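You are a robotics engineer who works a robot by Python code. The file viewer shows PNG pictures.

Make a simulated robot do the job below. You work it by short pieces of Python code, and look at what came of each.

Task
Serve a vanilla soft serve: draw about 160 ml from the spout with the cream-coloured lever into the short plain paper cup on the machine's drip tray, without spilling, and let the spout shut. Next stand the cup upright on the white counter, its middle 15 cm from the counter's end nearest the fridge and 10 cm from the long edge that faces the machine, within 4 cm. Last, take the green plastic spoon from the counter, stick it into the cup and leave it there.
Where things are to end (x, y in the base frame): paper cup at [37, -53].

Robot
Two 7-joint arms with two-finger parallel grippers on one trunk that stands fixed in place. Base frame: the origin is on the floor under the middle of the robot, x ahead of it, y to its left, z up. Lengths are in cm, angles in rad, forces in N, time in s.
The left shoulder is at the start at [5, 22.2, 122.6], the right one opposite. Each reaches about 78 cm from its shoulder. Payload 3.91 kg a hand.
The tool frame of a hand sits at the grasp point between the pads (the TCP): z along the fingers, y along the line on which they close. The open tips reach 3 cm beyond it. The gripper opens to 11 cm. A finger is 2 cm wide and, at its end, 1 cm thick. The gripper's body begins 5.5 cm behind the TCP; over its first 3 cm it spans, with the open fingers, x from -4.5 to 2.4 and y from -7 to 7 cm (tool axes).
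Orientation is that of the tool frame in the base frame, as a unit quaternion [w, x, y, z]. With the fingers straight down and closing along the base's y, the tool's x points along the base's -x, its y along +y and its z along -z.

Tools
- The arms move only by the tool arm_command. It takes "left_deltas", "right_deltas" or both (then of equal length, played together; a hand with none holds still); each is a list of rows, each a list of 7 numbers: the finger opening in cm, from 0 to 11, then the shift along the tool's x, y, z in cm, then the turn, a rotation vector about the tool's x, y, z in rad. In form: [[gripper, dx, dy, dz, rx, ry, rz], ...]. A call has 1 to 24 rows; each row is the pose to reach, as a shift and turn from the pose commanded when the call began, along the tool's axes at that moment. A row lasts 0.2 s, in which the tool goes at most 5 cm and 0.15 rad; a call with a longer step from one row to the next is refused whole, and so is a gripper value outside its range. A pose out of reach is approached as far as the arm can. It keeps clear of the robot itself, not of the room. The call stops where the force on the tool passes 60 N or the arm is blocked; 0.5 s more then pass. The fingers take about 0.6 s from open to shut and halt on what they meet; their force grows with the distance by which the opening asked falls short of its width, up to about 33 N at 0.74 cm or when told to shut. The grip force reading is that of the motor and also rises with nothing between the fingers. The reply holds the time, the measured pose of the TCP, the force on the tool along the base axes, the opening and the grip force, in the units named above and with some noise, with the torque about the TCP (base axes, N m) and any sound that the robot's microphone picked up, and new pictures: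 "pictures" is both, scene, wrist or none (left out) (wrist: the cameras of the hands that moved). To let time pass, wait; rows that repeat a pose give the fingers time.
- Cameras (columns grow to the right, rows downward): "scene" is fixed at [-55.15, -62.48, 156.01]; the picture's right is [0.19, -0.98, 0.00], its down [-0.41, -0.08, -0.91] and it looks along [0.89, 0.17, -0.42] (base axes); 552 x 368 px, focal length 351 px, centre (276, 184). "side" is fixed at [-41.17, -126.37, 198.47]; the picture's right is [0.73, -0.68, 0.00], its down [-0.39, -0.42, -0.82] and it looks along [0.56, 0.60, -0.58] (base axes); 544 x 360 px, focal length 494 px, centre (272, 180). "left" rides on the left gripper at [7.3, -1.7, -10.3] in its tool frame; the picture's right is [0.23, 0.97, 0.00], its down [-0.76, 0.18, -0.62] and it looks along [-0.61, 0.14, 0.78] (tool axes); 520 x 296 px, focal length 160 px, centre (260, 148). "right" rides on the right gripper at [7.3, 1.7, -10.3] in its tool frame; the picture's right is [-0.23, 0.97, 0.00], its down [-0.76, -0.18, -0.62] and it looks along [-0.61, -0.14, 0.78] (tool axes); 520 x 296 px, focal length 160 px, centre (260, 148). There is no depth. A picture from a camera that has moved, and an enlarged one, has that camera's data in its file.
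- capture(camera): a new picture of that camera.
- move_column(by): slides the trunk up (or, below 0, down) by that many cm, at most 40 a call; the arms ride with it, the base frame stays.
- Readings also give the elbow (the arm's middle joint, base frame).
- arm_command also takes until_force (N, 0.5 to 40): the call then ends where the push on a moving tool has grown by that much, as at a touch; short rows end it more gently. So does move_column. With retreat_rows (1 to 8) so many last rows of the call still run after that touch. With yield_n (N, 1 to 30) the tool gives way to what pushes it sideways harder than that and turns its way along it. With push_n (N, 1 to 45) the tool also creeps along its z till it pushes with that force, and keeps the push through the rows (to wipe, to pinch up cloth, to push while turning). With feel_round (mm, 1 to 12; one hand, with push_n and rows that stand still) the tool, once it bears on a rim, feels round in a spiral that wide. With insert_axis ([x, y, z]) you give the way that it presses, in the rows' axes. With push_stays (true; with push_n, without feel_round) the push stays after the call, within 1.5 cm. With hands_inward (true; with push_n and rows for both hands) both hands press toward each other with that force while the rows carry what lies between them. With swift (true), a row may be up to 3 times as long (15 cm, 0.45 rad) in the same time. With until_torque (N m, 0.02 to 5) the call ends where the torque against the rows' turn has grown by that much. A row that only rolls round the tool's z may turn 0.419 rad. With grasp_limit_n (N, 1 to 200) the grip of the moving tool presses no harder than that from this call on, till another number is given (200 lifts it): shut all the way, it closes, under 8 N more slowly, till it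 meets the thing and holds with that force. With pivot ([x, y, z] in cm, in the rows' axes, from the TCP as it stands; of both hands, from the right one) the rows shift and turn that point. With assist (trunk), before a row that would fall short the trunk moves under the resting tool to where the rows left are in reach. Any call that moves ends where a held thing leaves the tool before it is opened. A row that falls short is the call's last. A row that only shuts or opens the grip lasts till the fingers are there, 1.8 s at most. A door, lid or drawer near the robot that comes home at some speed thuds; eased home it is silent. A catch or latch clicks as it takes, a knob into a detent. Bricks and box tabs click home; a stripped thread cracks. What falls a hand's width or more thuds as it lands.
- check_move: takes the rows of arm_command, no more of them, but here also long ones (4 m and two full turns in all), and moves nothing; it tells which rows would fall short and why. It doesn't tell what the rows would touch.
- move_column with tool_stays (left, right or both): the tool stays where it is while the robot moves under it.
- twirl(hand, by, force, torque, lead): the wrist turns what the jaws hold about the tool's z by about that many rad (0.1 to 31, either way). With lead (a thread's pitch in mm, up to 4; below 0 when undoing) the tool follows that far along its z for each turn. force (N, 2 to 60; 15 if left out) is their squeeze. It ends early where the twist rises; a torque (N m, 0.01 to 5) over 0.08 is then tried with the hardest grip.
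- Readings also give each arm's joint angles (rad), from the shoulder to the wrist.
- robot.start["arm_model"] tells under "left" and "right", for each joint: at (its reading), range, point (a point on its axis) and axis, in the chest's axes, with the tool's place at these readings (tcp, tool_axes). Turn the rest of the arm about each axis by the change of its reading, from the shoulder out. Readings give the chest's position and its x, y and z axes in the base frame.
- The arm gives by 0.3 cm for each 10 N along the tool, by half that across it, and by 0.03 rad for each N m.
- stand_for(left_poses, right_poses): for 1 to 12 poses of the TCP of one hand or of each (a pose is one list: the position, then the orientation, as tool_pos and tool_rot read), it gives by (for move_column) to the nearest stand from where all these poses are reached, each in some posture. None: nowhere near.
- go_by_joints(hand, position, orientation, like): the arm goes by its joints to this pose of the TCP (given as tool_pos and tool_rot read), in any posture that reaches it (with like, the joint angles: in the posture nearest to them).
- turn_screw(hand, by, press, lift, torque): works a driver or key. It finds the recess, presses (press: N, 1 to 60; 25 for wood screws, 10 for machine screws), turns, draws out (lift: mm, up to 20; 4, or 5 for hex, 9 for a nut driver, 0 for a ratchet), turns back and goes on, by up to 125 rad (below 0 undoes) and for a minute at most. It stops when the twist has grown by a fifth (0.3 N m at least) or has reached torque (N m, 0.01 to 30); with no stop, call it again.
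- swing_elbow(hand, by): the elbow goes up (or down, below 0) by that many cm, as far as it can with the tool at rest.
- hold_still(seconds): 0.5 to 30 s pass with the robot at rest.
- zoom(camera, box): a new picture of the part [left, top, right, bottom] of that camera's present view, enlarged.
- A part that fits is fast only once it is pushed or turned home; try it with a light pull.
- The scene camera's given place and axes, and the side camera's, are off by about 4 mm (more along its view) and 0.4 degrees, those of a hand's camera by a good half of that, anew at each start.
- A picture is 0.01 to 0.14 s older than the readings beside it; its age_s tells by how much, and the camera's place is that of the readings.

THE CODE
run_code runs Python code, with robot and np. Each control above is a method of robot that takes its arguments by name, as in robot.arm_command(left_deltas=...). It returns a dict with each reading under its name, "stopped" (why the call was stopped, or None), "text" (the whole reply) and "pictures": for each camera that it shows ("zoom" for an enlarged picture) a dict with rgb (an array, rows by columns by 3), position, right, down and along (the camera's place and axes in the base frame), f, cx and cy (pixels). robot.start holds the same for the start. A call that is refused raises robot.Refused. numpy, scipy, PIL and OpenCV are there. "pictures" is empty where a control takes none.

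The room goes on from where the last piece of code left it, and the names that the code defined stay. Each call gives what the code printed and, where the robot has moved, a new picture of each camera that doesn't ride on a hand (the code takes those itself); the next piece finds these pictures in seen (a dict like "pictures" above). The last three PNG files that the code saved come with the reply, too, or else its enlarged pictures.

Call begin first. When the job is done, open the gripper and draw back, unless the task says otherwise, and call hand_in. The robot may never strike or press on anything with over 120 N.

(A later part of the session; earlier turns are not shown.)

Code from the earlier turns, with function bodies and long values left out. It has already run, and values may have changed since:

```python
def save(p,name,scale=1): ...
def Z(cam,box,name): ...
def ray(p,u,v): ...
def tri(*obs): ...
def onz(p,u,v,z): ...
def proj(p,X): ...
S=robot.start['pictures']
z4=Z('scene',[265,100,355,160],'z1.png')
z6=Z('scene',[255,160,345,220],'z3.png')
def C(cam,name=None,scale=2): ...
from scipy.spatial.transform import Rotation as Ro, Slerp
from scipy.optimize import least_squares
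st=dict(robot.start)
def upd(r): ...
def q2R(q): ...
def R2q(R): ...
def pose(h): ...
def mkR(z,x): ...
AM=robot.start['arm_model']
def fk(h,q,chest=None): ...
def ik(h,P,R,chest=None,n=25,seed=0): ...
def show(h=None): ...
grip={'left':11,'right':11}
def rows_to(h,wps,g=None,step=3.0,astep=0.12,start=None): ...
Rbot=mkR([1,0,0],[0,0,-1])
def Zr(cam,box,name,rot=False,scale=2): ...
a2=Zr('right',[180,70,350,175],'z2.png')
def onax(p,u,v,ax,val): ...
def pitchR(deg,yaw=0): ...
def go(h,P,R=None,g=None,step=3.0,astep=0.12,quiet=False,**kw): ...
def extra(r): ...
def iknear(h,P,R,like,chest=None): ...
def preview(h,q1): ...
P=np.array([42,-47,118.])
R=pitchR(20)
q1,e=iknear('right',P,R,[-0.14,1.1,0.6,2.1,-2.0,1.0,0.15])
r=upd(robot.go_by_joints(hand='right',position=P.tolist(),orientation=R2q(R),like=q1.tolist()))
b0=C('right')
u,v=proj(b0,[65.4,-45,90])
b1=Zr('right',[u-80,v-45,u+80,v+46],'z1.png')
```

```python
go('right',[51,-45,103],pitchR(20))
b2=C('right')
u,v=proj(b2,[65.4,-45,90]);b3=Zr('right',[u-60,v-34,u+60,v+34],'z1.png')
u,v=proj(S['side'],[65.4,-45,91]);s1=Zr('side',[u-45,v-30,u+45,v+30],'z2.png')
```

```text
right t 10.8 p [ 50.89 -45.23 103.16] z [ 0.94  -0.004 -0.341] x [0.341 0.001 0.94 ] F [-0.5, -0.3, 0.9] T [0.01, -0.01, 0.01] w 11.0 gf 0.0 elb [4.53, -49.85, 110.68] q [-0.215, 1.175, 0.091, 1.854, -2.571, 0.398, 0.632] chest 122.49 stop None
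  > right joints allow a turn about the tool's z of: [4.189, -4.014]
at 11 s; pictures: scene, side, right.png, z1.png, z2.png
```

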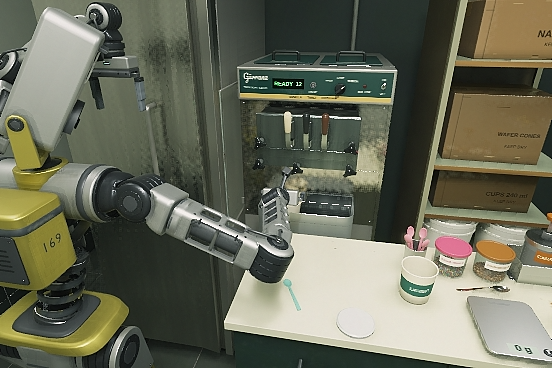

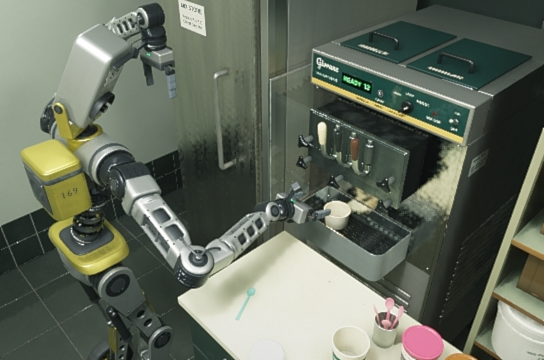

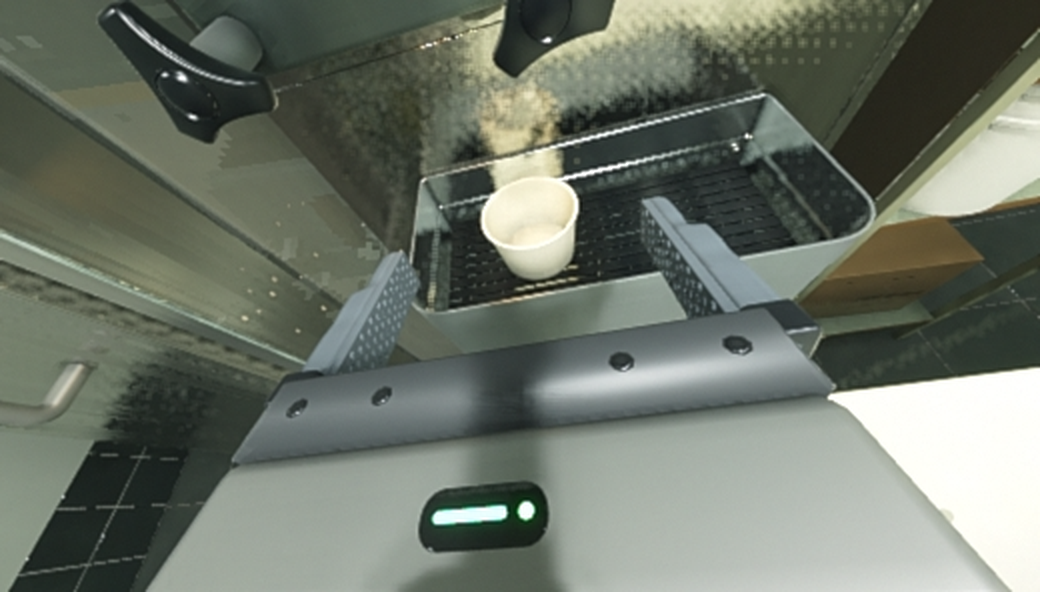

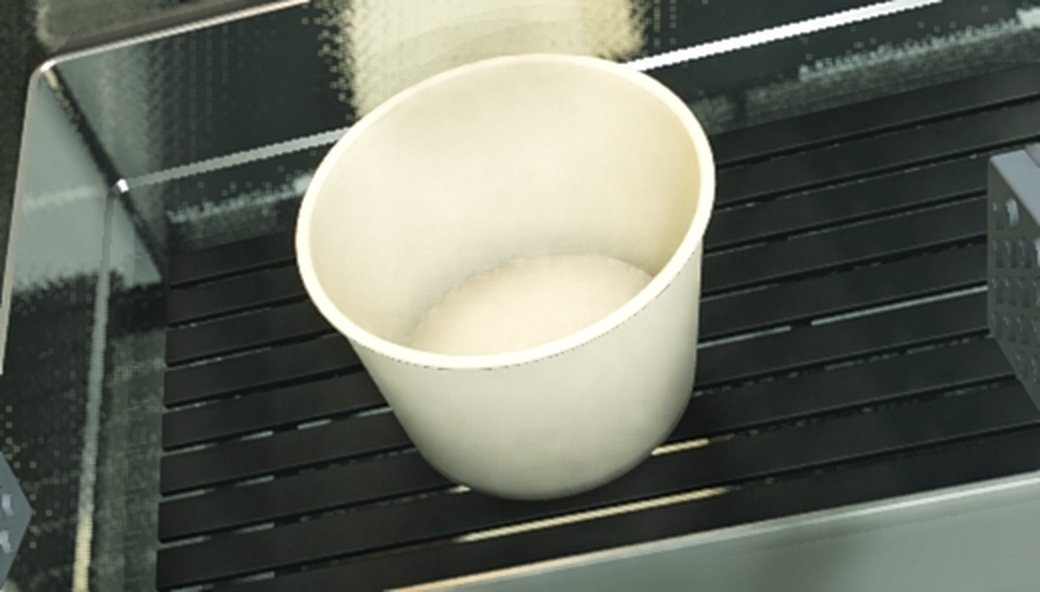

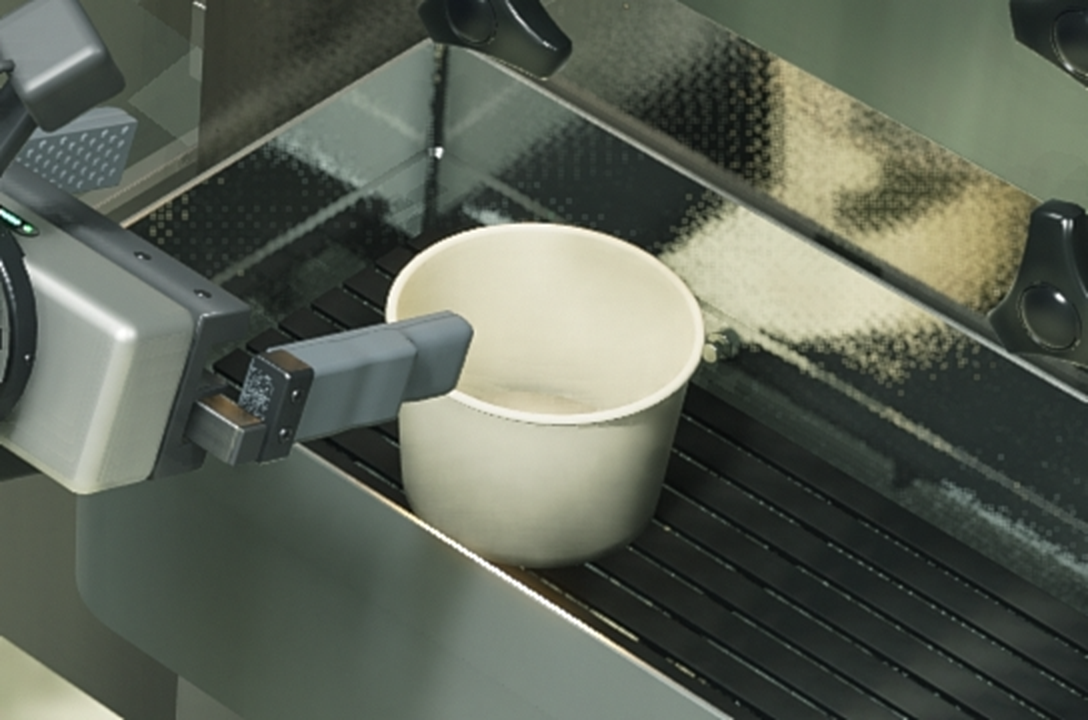

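```python
def fitcirc(obs,x0,fix=None):
    def full(x):
        x=np.array(x,float)
        if fix:
            for k,v in fix.items(): x[k]=v
        return x
    def f(x):
        x=full(x);res=[]
        for p,pts,sc,w in obs:
            for u,v in pts:
                o,d=ray(p,u/sc,v/sc);X=o+d*(x[2]-o[2])/d[2];res.append(w*(np.hypot(X[0]-x[0],X[1]-x[1])-x[3]))
        return res
    s=least_squares(f,x0);return full(s.x).round(2),round(float(np.std(s.fun)),3)
rim3=[(296,240),(530,54),(715,180),(470,370),(350,130),(650,72),(340,335),(640,312),(420,84),(700,240)]
rim1=[(414,262),(530,174),(614,240),(500,332),(450,203),(585,190),(440,315),(580,298)]
rims=[(386,315),(540,222),(704,330),(550,425),(440,243),(650,252),(660,398),(470,410)]
rimz=[(145,250),(217,218),(287,252),(215,286)]
print('wrist only',fitcirc([(b3,rim3,2,1),(b1,rim1,2,1)],[65,-45,93,4.5]))
print('all',fitcirc([(b3,rim3,2,1),(b1,rim1,2,1),(s1,rims,2,.3),(z6,rimz,1,.3)],[65,-45,93,4.5]))
print('fixed',fitcirc([(s1,rims,2,.3),(z6,rimz,1,.3)],[65,-45,93,4.5]))
for z in (92.5,93,93.5):
    c,e=fitcirc([(b3,rim3,2,1)],[65,-45,93,4.5],{2:z});print(z,c,e,fitcirc([(s1,rims,2,1)],[65,-45,93,4.5],{2:z}))
    print(' floor',fitcirc([(b3,[(410,340),(450,292),(520,258),(580,254),(650,273)],2,1)],[65,-45,87,3.5],{0:c[0],1:c[1]}))
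    print(' base',fitcirc([(b3,[(430,463),(480,491),(540,499),(600,487),(660,445),(688,405)],2,1)],[65,-45,87,3.5],{0:c[0],1:c[1]}))
# tray front rim: a line along y
def liney(obs):
    A=[];b=[]
    for p,u,v in obs:
        o,d=ray(p,u,v);n=np.array([-d[2],d[0]]);n/=np.linalg.norm(n);A.append(n);b.append(n@o[[0,2]])
    x=np.linalg.lstsq(np.array(A),np.array(b),rcond=None)[0];return x.round(2),(np.array(A)@x-b).round(2)
print('tray front rim x,z',liney([(b3,500/2,568/2),(b3,900/2,497/2),(b1,500/2,428/2),(b1,800/2,376/2),(s1,450/2,541/2),(s1,600/2,637/2),(z6,200,320),(z6,400,338)]))
print('tray back corner',tri((b3,45/2,65/2),(b1,283/2,168/2),(s1,437/2,38/2),(z6,74,181)))
```

```text
wrist only (array([ 66.03, -45.08,  92.39,   4.56]), 0.07)
all (array([ 65.77, -45.09,  92.63,   4.52]), 0.106)
fixed (array([ 64.64, -45.3 ,  93.22,   4.57]), 0.1)
92.5 [ 65.88 -45.06  92.5    4.56] 0.045 (array([ 65.24, -45.02,  92.5 ,   4.57]), 0.082)
 floor (array([ 65.88, -45.06,  86.79,   3.79]), 0.029)
 base (array([ 65.88, -45.06,  86.47,   3.69]), 0.026)
93 [ 65.35 -45.11  93.     4.45] 0.044 (array([ 64.74, -45.41,  93.  ,   4.55]), 0.082)
 floor (array([ 65.35, -45.11,  87.43,   3.7 ]), 0.027)
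 base (array([ 65.35, -45.11,  87.12,   3.6 ]), 0.023)
93.5 [ 64.82 -45.15  93.5    4.34] 0.043 (array([ 64.23, -45.79,  93.5 ,   4.52]), 0.082)
 floor (array([ 64.82, -45.15,  88.06,   3.61]), 0.027)
 base (array([ 64.82, -45.15,  87.76,   3.51]), 0.024)
tray front rim x,z (array([56.38, 92.81]), array([-0.17, -0.11, -0.16, -0.08,  0.41,  0.41, -0.13, -0.19]))
tray back corner (array([ 73.13, -34.18,  93.2 ]), [0.26, 0.37, 0.41, 0.46])
at 11 s; pictures: none, as the robot has not moved
```

```python
go('right',[47,-45.1,108],pitchR(20),g=4.8,quiet=True)
K=np.array([54.2,-45.1,127.3]);R20=pitchR(20)
go('right',K-6*R20[:,2],R20)
c0=C('right')
print(proj(c0,K),proj(c0,[54,-45.1,130.5]))
s2=Zr('side',[280,100,370,160],'z2.png')
```

```text
> right joints allow a turn about the tool's z of: [4.189, -4.014]
right t 13.8 p [ 48.99 -45.08 129.38] z [ 0.939 -0.001 -0.344] x [ 0.344 -0.002  0.939] F [0.6, 0.2, -0.3] T [0.02, -0.01, 0.0] w 4.77 gf 0.1 elb [6.4, -51.93, 122.62] q [-0.433, 1.541, 0.923, 1.904, -1.852, 0.888, 0.407] chest 122.54 stop None
  > right joints allow a turn about the tool's z of: [2.618, -3.316]
(np.float64(259.2), np.float64(110.6)) (np.float64(251.6), np.float64(87.6))
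at 14 s; pictures: scene, side, right.png, z2.png
```

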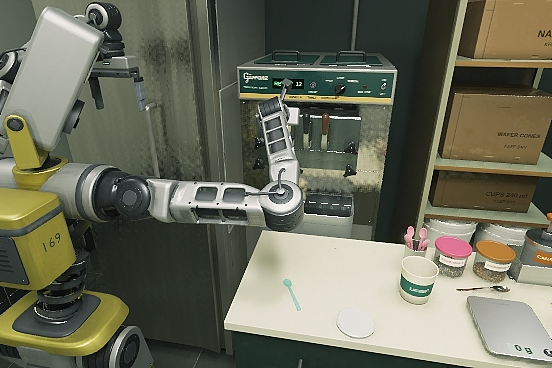

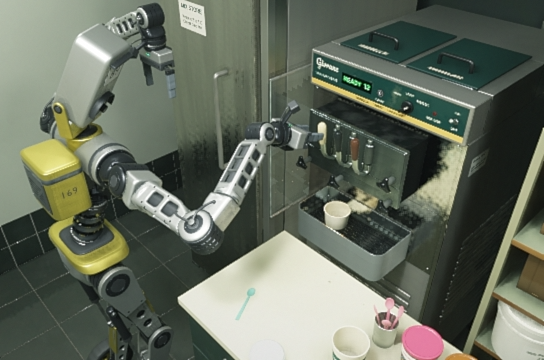

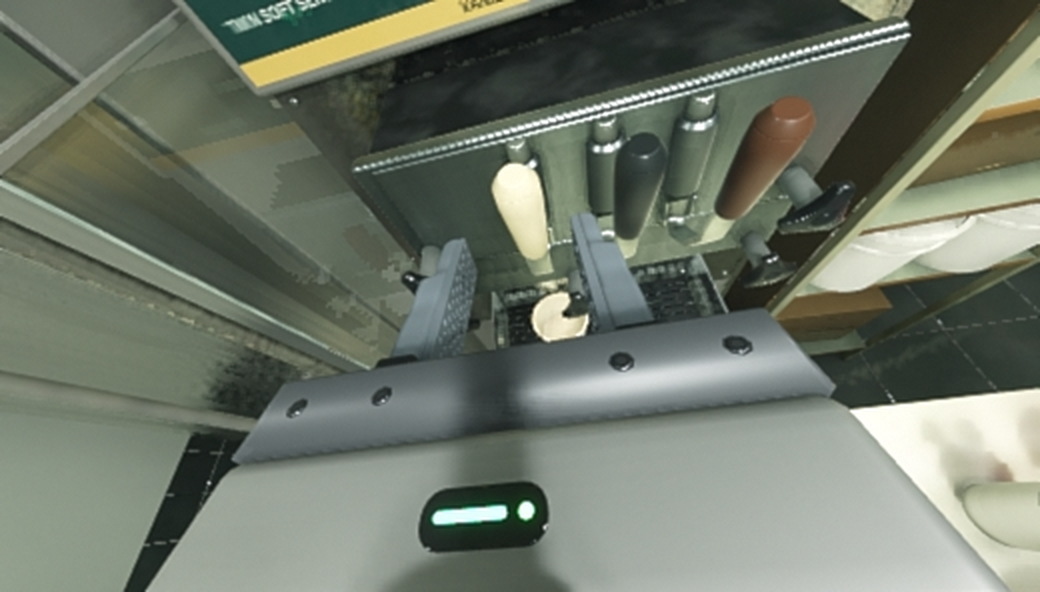

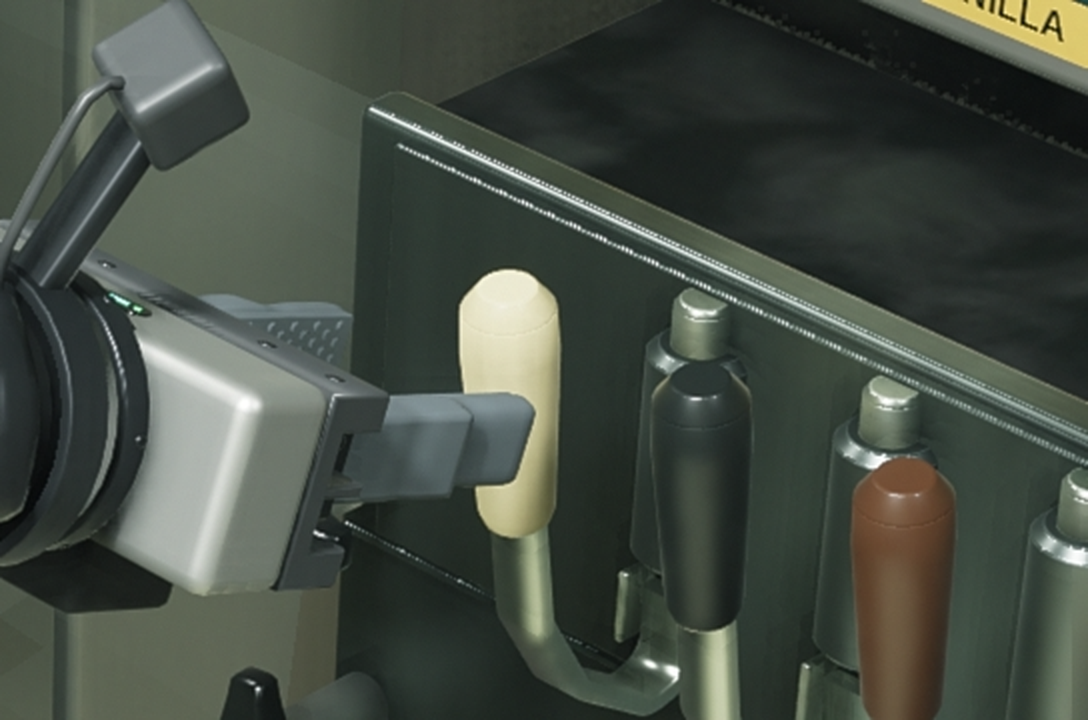

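```python
print('knob top',tri((s2,512/2,287/2),(c0,514/2,174/2),(a2,610/2,520/2)))
print('knob bottom',tri((s2,518/2,522/2),(z4,139,200),(a2,580/2,360/2)))
for nm,u,v in [('cheek top',625,572),('cheek bot',622,640),('lever end',660,660),('lever low',630,705),('elbow',535,650),('cyl top',700,303)]:
    print(nm,onax(s2,u/2,v/2,1,-44.4 if 'cheek' in nm else -45.1))
print('cheek L from below',[onax(a2,u/2,v/2,1,-44.3) for u,v in [(567,97),(578,165)]])
print('cheek',tri((a2,567/2,97/2),(s2,622/2,640/2)),tri((a2,578/2,165/2),(s2,625/2,572/2)))
K=np.array([54.2,-45.1,127.3])
go('right',K,R20,step=1.0,until_force=8)
r=upd(robot.arm_command(right_deltas=[[0,0,0,0,0,0,0]]*4,grasp_limit_n=25));grip['right']=0;show('right');extra(r)
c1=C('right');s3=Zr('side',[280,100,370,160],'z2.png')
```

```text
knob top (array([ 53.96, -45.47, 130.26]), [0.16, 0.19, 0.11])
knob bottom (array([ 54.72, -45.22, 123.43]), [0.25, 0.28, 0.07])
cheek top [ 60.27 -44.4  119.05]
cheek bot [ 60.37 -44.4  116.96]
lever end [ 61.11 -45.1  116.36]
lever low [ 60.05 -45.1  115.45]
elbow [ 56.1  -45.1  118.83]
cyl top [ 61.47 -45.1  126.68]
cheek L from below [array([ 36.75, -44.3 , 108.94]), array([ 38.34, -44.3 , 110.16])]
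cheek (array([ 60.61, -44.17, 116.79]), [0.04, 0.04]) (array([ 60.31, -44.26, 119.06]), [0.1, 0.1])
right t 16.5 p [ 53.74 -44.97 127.22] z [ 0.94  -0.001 -0.341] x [ 0.341 -0.002  0.94 ] F [-0.1, 0.4, 0.3] T [-0.02, -0.01, -0.04] w 4.77 gf 0.0 elb [8.9, -51.57, 126.25] q [-0.534, 1.698, 0.817, 1.777, -1.878, 0.67, 0.496] chest 122.54 stop None
  > right joints allow a turn about the tool's z of: [2.443, -3.491]
right t 18.3 p [ 53.85 -45.37 127.23] z [ 0.94   0.003 -0.341] x [ 0.341 -0.007  0.94 ] F [-0.2, -5.4, 0.7] T [0.01, 0.01, 0.05] w 2.24 gf 22.7 elb [8.9, -51.57, 126.25] q [-0.532, 1.696, 0.817, 1.772, -1.869, 0.668, 0.487] chest 122.48 stop None
  > right joints allow a turn about the tool's z of: [2.443, -3.491]
at 18 s; pictures: scene, side, right.png, z2.png
```

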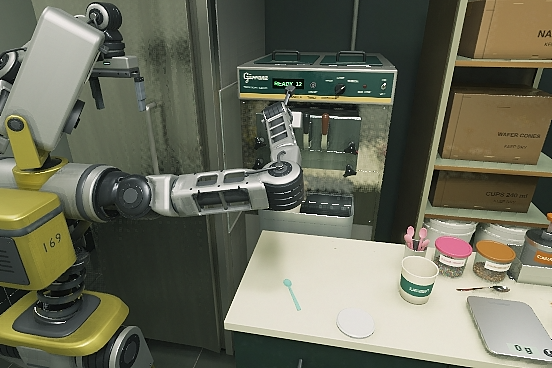

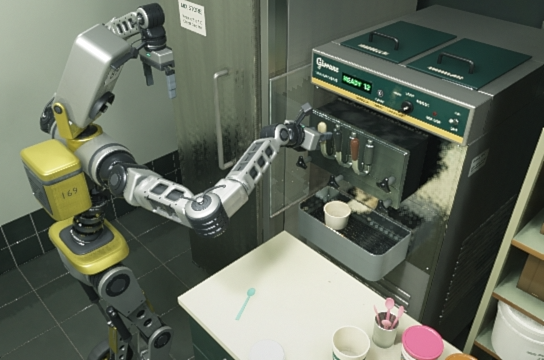

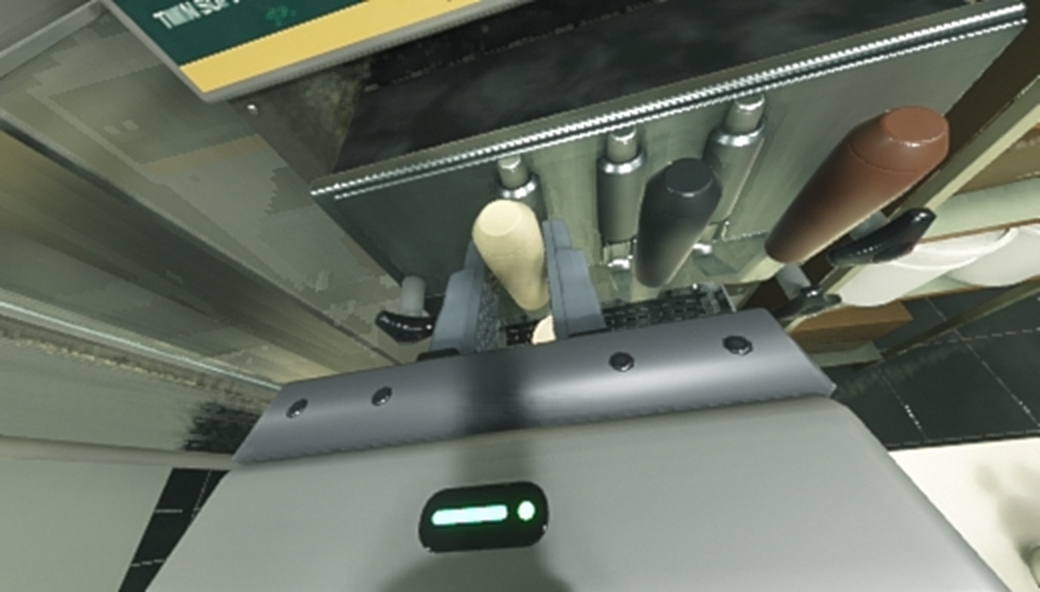

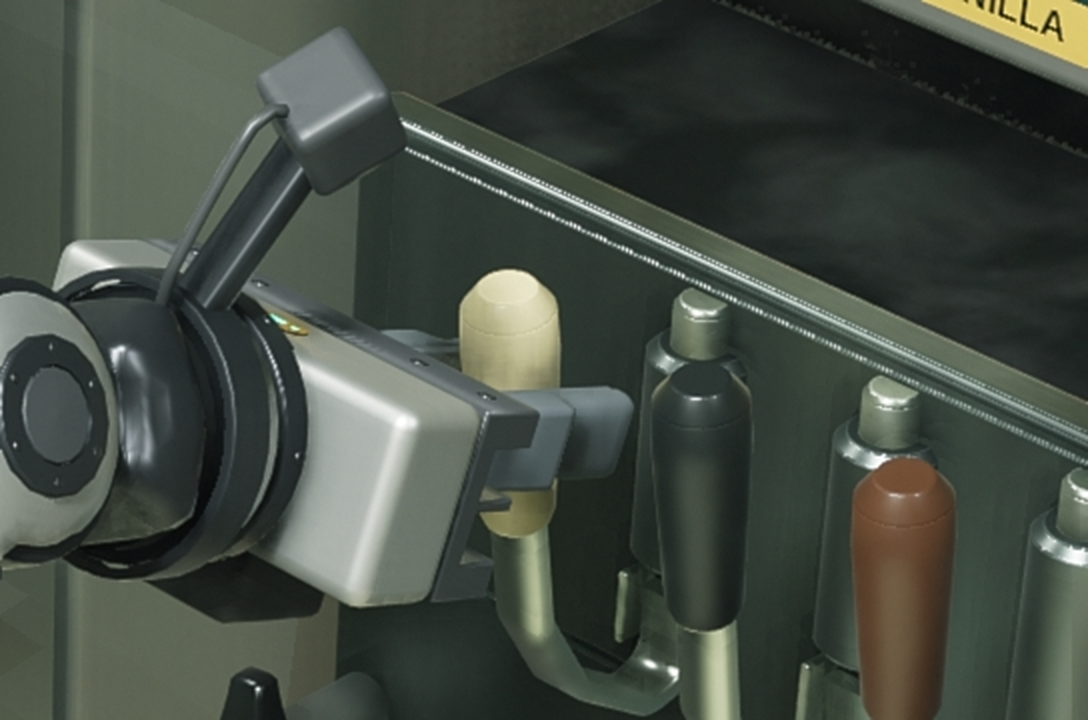

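```python
r=upd(robot.arm_command(right_deltas=[[0,0,0.35,0,0,0,0]]*3));show('right')
L0=pose('right');PIV=np.array([61.2,L0[0][1],117.7]);alpha=0.0
def lp(a):
    Ry=Ro.from_rotvec([0,-np.radians(a),0]).as_matrix();return PIV+Ry@(L0[0]-PIV),Ry@L0[1]
def lever(seq,**kw):
    global alpha
    p0,R0=lp(alpha);rows=[]
    for a in seq:
        p,R=lp(a);rows.append([0.0]+[float(v) for v in R0.T@(p-p0)]+[float(v) for v in Ro.from_matrix(R0.T@R).as_rotvec()])
    r=upd(robot.arm_command(right_deltas=rows,**kw));alpha=seq[-1]
    p,R=lp(alpha);F=np.array(st['right_wrist_force']);rad=(p-PIV)/np.linalg.norm(p-PIV);tan=np.array([-rad[2],0,rad[0]])
    print('a',alpha,'t',st['time'],'err',(pose('right')[0]-p).round(2),'Ftan %.1f Frad %.1f Fy %.1f'%(F@tan,F@rad,F[1]),'T',st['right_ft_torque'],'w',st['right_gripper_width'],r['stopped'])
    for l in r['text'].split('\n'):
        if not l.startswith(('time','left_','right_','trunk travel','chest ','right joints allow')): print('  >',l)
    return r
print(robot.check_move(right_deltas=rows_to('right',[lp(a) for a in (10,20,30,40)],g=0))['text'])
lever([2,4,4,4]);lever([6,8,8,8])
s4=Zr('side',[270,100,420,240],'z1.png')
lever([4,0,0,0])
CB=[298,185,378,238]
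s5=Zr('side',CB,'z2.png')
```

```text
right t 19.0 p [ 53.85 -45.38 127.23] z [ 0.939 -0.003 -0.344] x [ 0.344 -0.008  0.939] F [-0.4, 2.2, -0.1] T [0.04, 0.0, -0.08] w 2.24 gf 22.9 elb [8.93, -51.59, 126.14] q [-0.531, 1.695, 0.815, 1.768, -1.861, 0.668, 0.476] chest 122.49 stop None
every row is in reach
a 4 t 20.0 err [0.13 0.   0.15] Ftan -2.0 Frad -1.9 Fy 0.0 T [-0.02, 0.06, -0.12] w 2.24 None
a 8 t 21.1 err [ 0.09  0.04 -0.08] Ftan -3.3 Frad -0.2 Fy 0.4 T [0.04, -0.05, -0.08] w 2.24 None
a 0 t 23.4 err [-0.06  0.01  0.02] Ftan -0.8 Frad 1.7 Fy 1.1 T [0.04, -0.01, 0.01] w 2.24 None
at 24 s; pictures: scene, side, z1.png, z2.png
```

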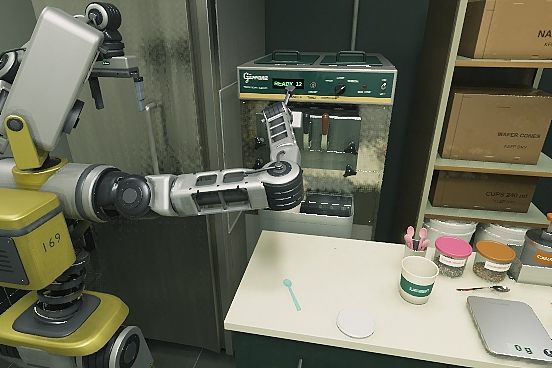

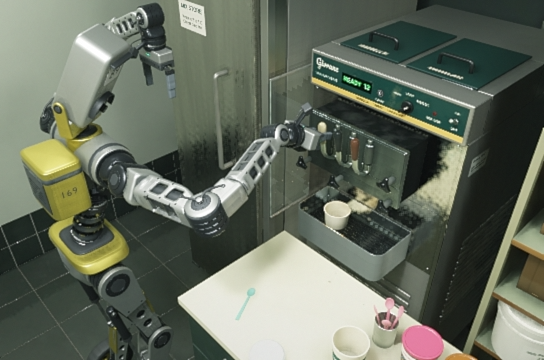

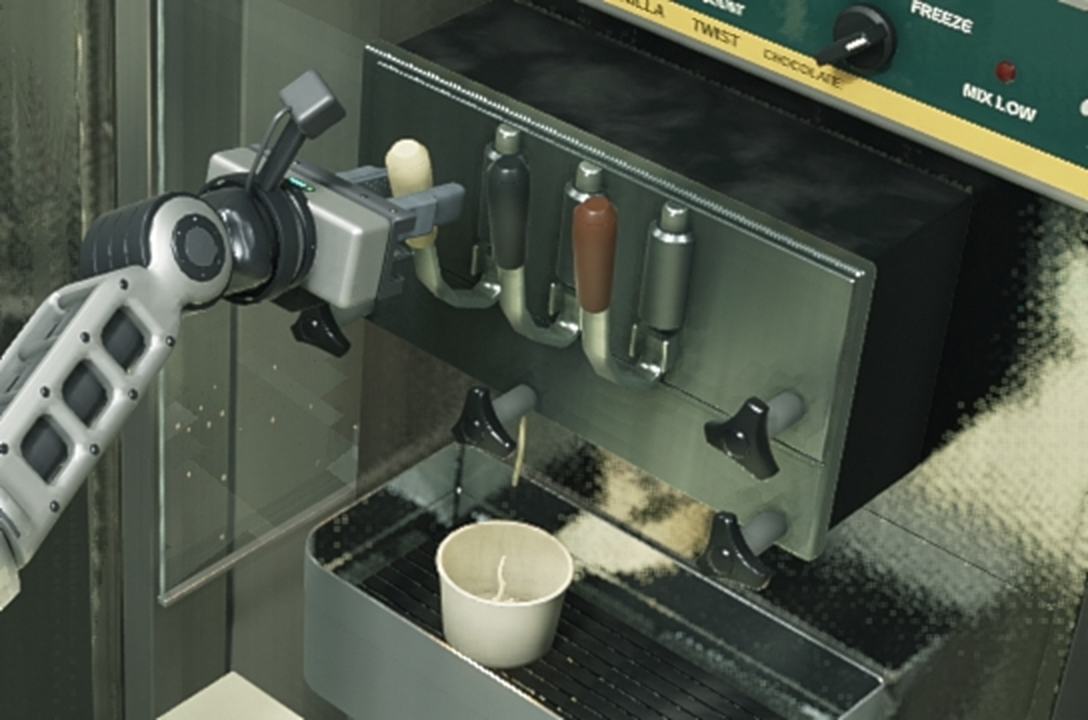

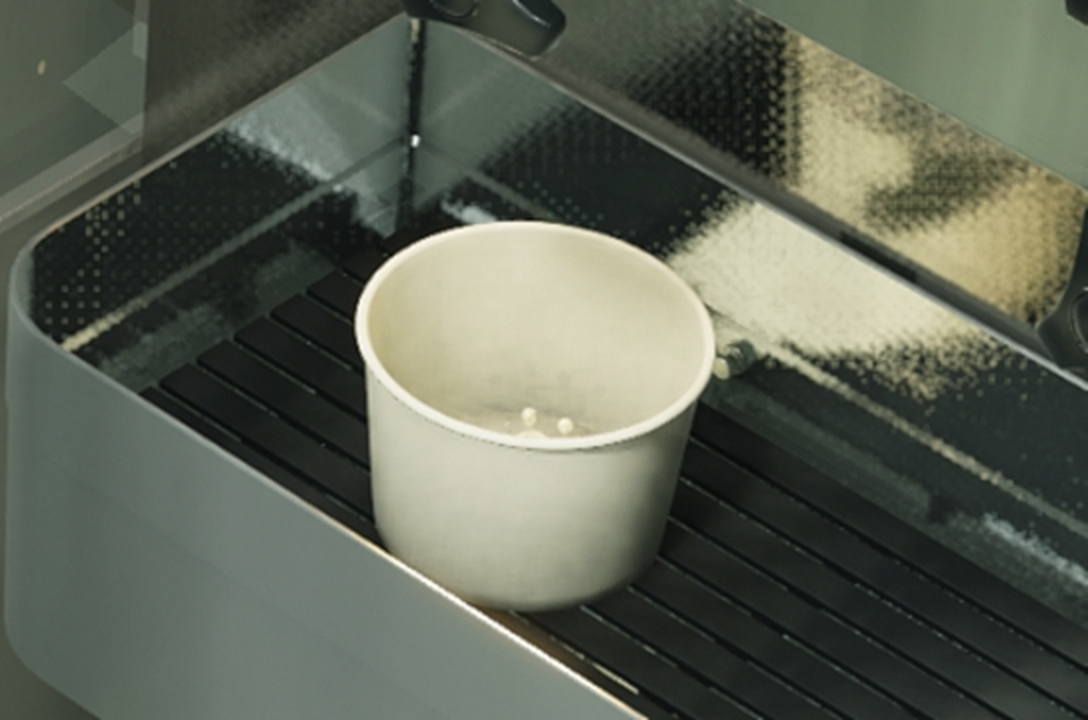

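```python
lever([5,10,14,14,14])
s4=Zr('side',[285,150,395,240],'z1.png')
lever([7,0,0,0])
upd(robot.hold_still(seconds=1.0))
s5=Zr('side',CB,'z2.png')
```

```text
a 14 t 26.2 err [0.12 0.03 0.04] Ftan -4.7 Frad -1.6 Fy 0.4 T [-0.04, 0.02, 0.0] w 2.24 None
a 0 t 28.2 err [-0.15  0.12 -0.05] Ftan -1.8 Frad -0.3 Fy 2.6 T [0.02, -0.02, -0.13] w 2.24 None
at 30 s; pictures: scene, side, z1.png, z2.png
```

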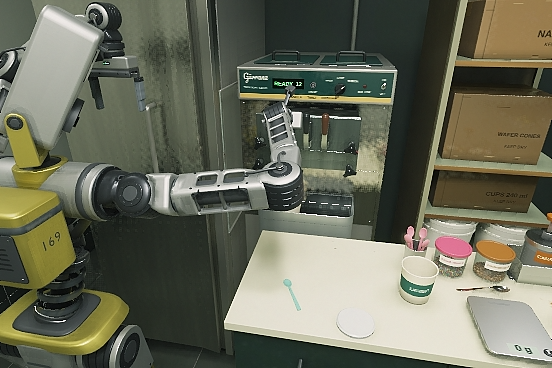

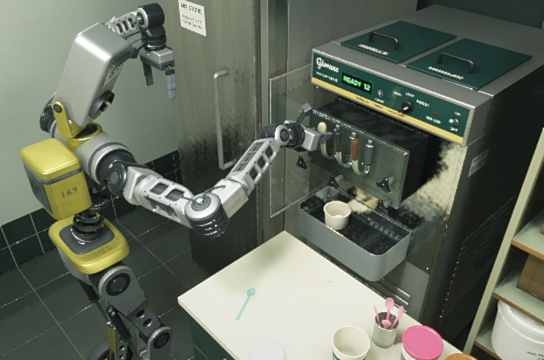

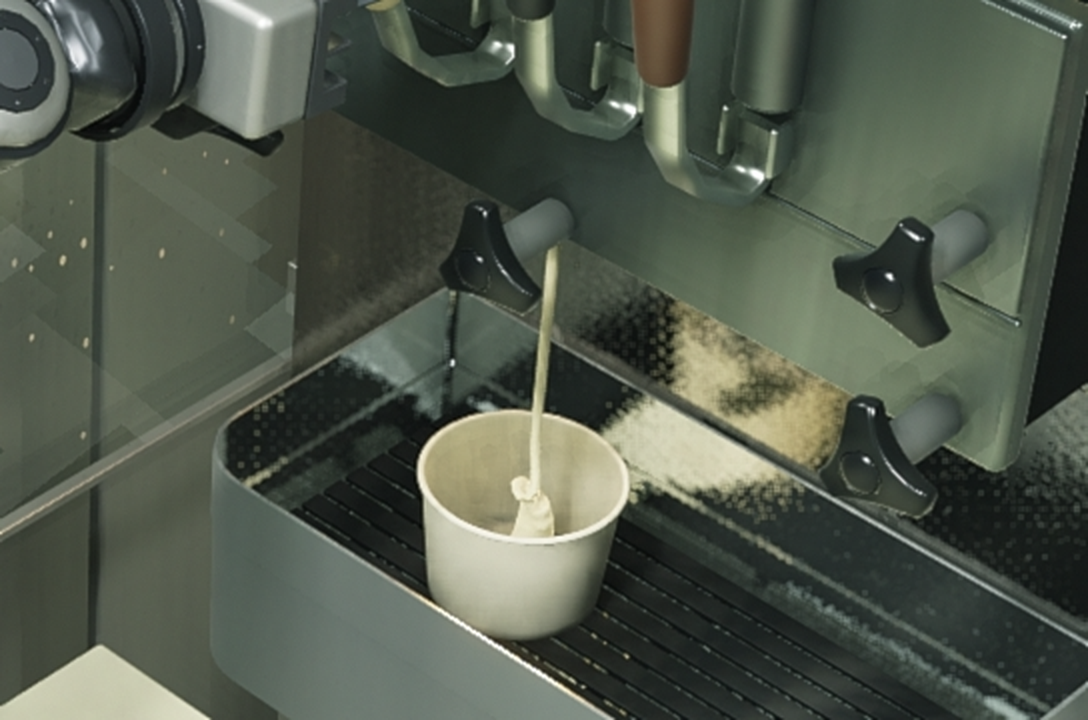

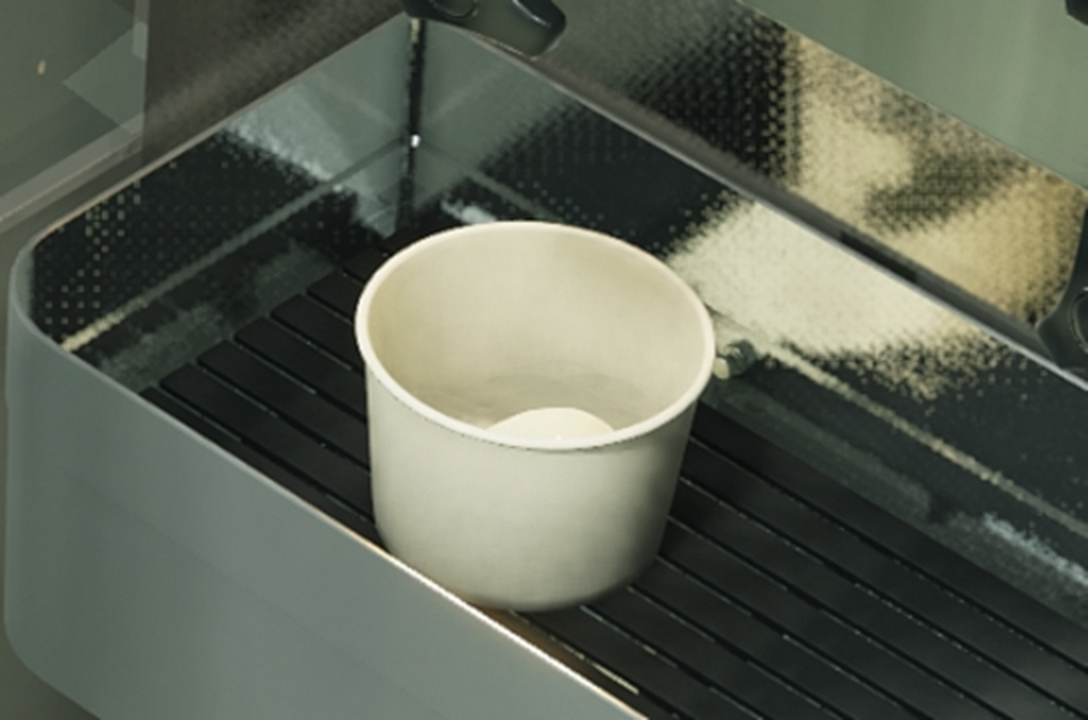

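```python
lever([7,14,20]+[20]*12+[14,7,0,0])
s4=Zr('side',CB,'z1.png')
upd(robot.hold_still(seconds=2.0))
s5=Zr('side',CB,'z2.png')
```

```text
a 0 t 33.8 err [-0.19  0.11 -0.04] Ftan 3.0 Frad 2.7 Fy 3.0 T [0.03, -0.06, 0.09] w 2.23 None
at 37 s; pictures: scene, side, z1.png, z2.png
```

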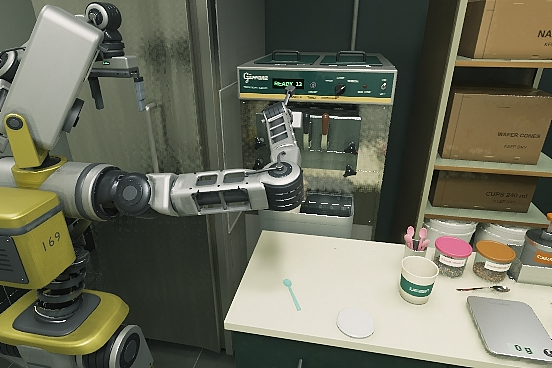

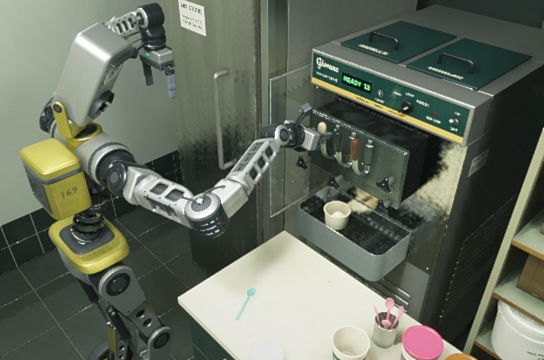

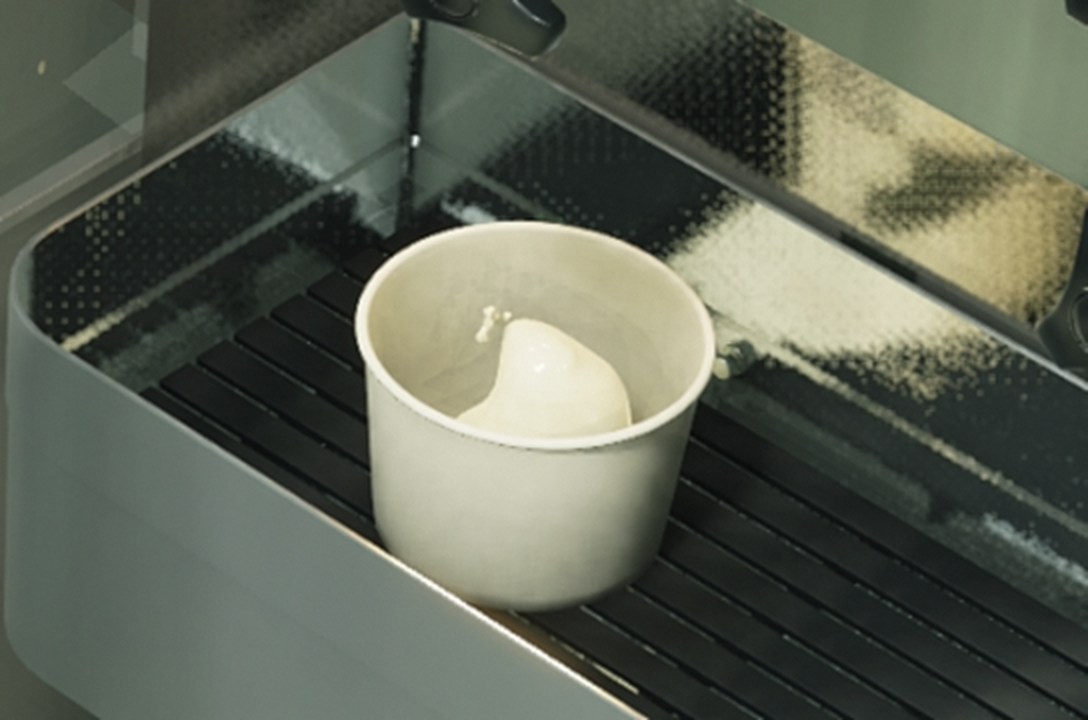

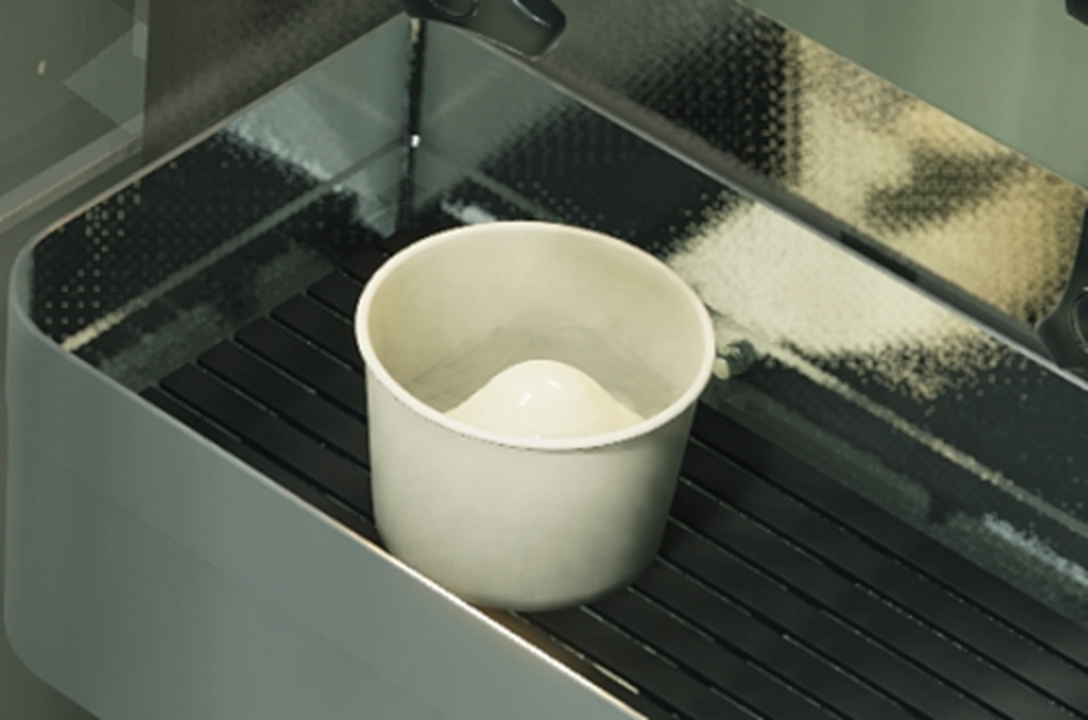

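```python
print('handle bottom corner',tri((b0,225/2,372/2),(b2,58/2,412/2),(S['side'],222,167)))
print('handle attach',tri((b0,243/2,333/2),(b2,76/2,370/2),(S['side'],232,163)))
Rl=mkR([0.72,-0.62,-0.35],[0,0,1]);Pl=np.array([42,-25,112.])
cam=Pl+Rl@np.array([7.3,-1.7,-10.3]);d=np.array([66,-45,89])-cam;print(cam,Rl.T@d/np.linalg.norm(d))
sol=ik('left',Pl,Rl,n=20)
for s in sol[:10]: print(s)
print(st['left_joint angles'])
```

```text
handle bottom corner (array([54.75,  5.37, 90.19]), [0.12, 0.11, 0.1])
handle attach (array([59.03,  3.27, 91.59]), [1.28, 0.58, 0.77])
[ 37.69742113 -19.0515732  122.410285  ] [-0.35532123  0.02347482  0.93444944]
(np.float64(0.2), [1.64, -0.2, -1.76, 1.64, 0.34, -1.08, -1.52], [34.0, 14.0, 124.0])
(np.float64(0.19), [1.1, -0.21, -1.35, 1.64, 0.09, -1.2, -2.11], [31.0, 14.0, 110.0])
(np.float64(0.09), [0.81, -0.31, -1.13, 1.64, -0.07, -1.2, -2.44], [26.0, 12.0, 104.0])
(np.float64(0.01), [1.51, -0.18, -1.67, 1.64, -2.85, 1.12, 1.48], [34.0, 15.0, 121.0])
(np.float64(0.01), [1.5, -0.18, -1.66, 1.64, -2.86, 1.12, 1.47], [34.0, 15.0, 121.0])
(np.float64(0.0), [1.49, -0.18, -1.65, 1.64, -2.86, 1.12, 1.46], [34.0, 15.0, 120.0])
(np.float64(0.0), [1.49, -0.18, -1.65, 1.64, -2.86, 1.12, 1.46], [34.0, 15.0, 120.0])
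(np.float64(0.0), [1.49, -0.18, -1.65, 1.64, -2.86, 1.12, 1.46], [34.0, 15.0, 120.0])
(np.float64(0.0), [1.49, -0.18, -1.65, 1.64, -2.86, 1.12, 1.46], [34.0, 15.0, 120.0])
(np.float64(0.0), [0.63, -0.4, -1.01, 1.64, -0.17, -1.17, -2.64], [22.0, 9.0, 102.0])
[2.386, 0.007, -1.309, 1.26, -0.803, 1.977, -1.607]
at 37 s; pictures: none, as the robot has not moved
```

```python
def steep(tilt,yaw):
    t=np.radians(tilt);y=np.radians(yaw);hd=np.array([np.cos(y),np.sin(y),0])
    return mkR(hd*np.sin(t)+np.array([0,0,-np.cos(t)]),-hd*np.cos(t)+np.array([0,0,-np.sin(t)]))
Rl=steep(25,-45);Pl=np.array([45,-24,115.])
cam=Pl+Rl@np.array([7.3,-1.7,-10.3]);d=np.array([66,-45,89])-cam;print(cam,Rl.T@d/np.linalg.norm(d))
for s in ik('left',Pl,Rl,n=14)[:6]: print(s)
rows=rows_to('left',[([38,-14,125],steep(15,-25)),(Pl,Rl)],g=11);print(len(rows));print(robot.check_move(left_deltas=rows)['text'])
```

```text
[ 36.04165362 -17.44581668 121.2498569 ] [-0.44728708  0.03273599  0.89379115]
(np.float64(0.01), [1.84, -0.39, -1.58, 0.94, 1.61, -1.26, 0.58], [31.0, 9.0, 130.0])
(np.float64(0.01), [1.83, -0.39, -1.57, 0.94, 1.59, -1.27, 0.58], [31.0, 9.0, 130.0])
(np.float64(0.01), [1.83, -0.39, -1.57, 0.94, -1.55, 1.27, -2.56], [31.0, 9.0, 130.0])
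(np.float64(0.01), [1.82, -0.39, -1.55, 0.94, 1.56, -1.28, 0.58], [31.0, 9.0, 130.0])
(np.float64(0.01), [1.8, -0.39, -1.52, 0.94, 1.54, -1.29, 0.58], [31.0, 9.0, 129.0])
(np.float64(0.01), [1.74, -0.4, -1.42, 0.94, 1.41, -1.36, 0.57], [31.0, 9.0, 128.0])
13
every row is in reach
at 37 s; pictures: scene, side
```

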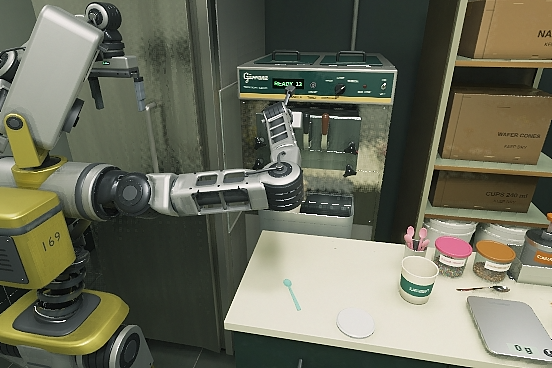

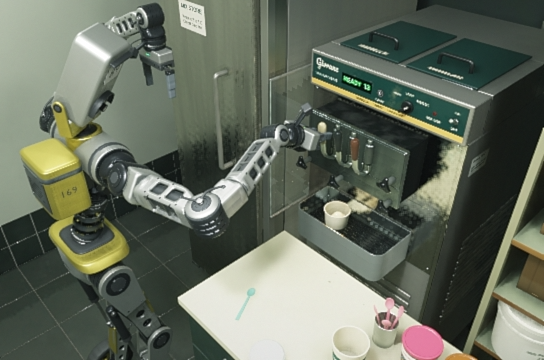

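```python
Pl=np.array([43,-22,115.])
rows=rows_to('left',[([37,-13,125],steep(15,-25)),(Pl,Rl)],g=11,step=2.5)
r=upd(robot.arm_command(left_deltas=rows));show();extra(r)
d0=C('left')
u,v=proj(d0,[65.9,-45.1,90]);print(u,v);LB=[u-40,v-23,u+40,v+23]
d1=Zr('left',LB,'z1.png');s5=Zr('side',CB,'z2.png')
```

```text
left t 40.2 p [ 43.11 -21.94 114.95] z [ 0.296 -0.296 -0.908] x [-0.644  0.641 -0.419] F [1.0, -1.4, 0.3] T [-0.06, -0.01, 0.03] w 11.03 gf 0.0 elb [30.88, 11.99, 132.25] q [1.937, -0.291, -1.669, 1.15, -1.436, 1.192, -2.452] chest 122.58 stop None
right t 40.2 p [ 53.67 -45.26 127.19] z [ 0.94   0.004 -0.341] x [ 0.341 -0.001  0.94 ] F [-3.1, 2.6, 1.0] T [0.03, 0.05, 0.06] w 2.23 gf 22.3 elb [8.72, -51.43, 126.07] q [-0.585, 1.684, 0.874, 1.772, -1.868, 0.672, 0.466] chest 122.58 stop None
  > left joints allow a turn about the tool's z of: [0.524, -5.061]
246.5 121.2
at 40 s; pictures: scene, side, left.png, z1.png, z2.png
```

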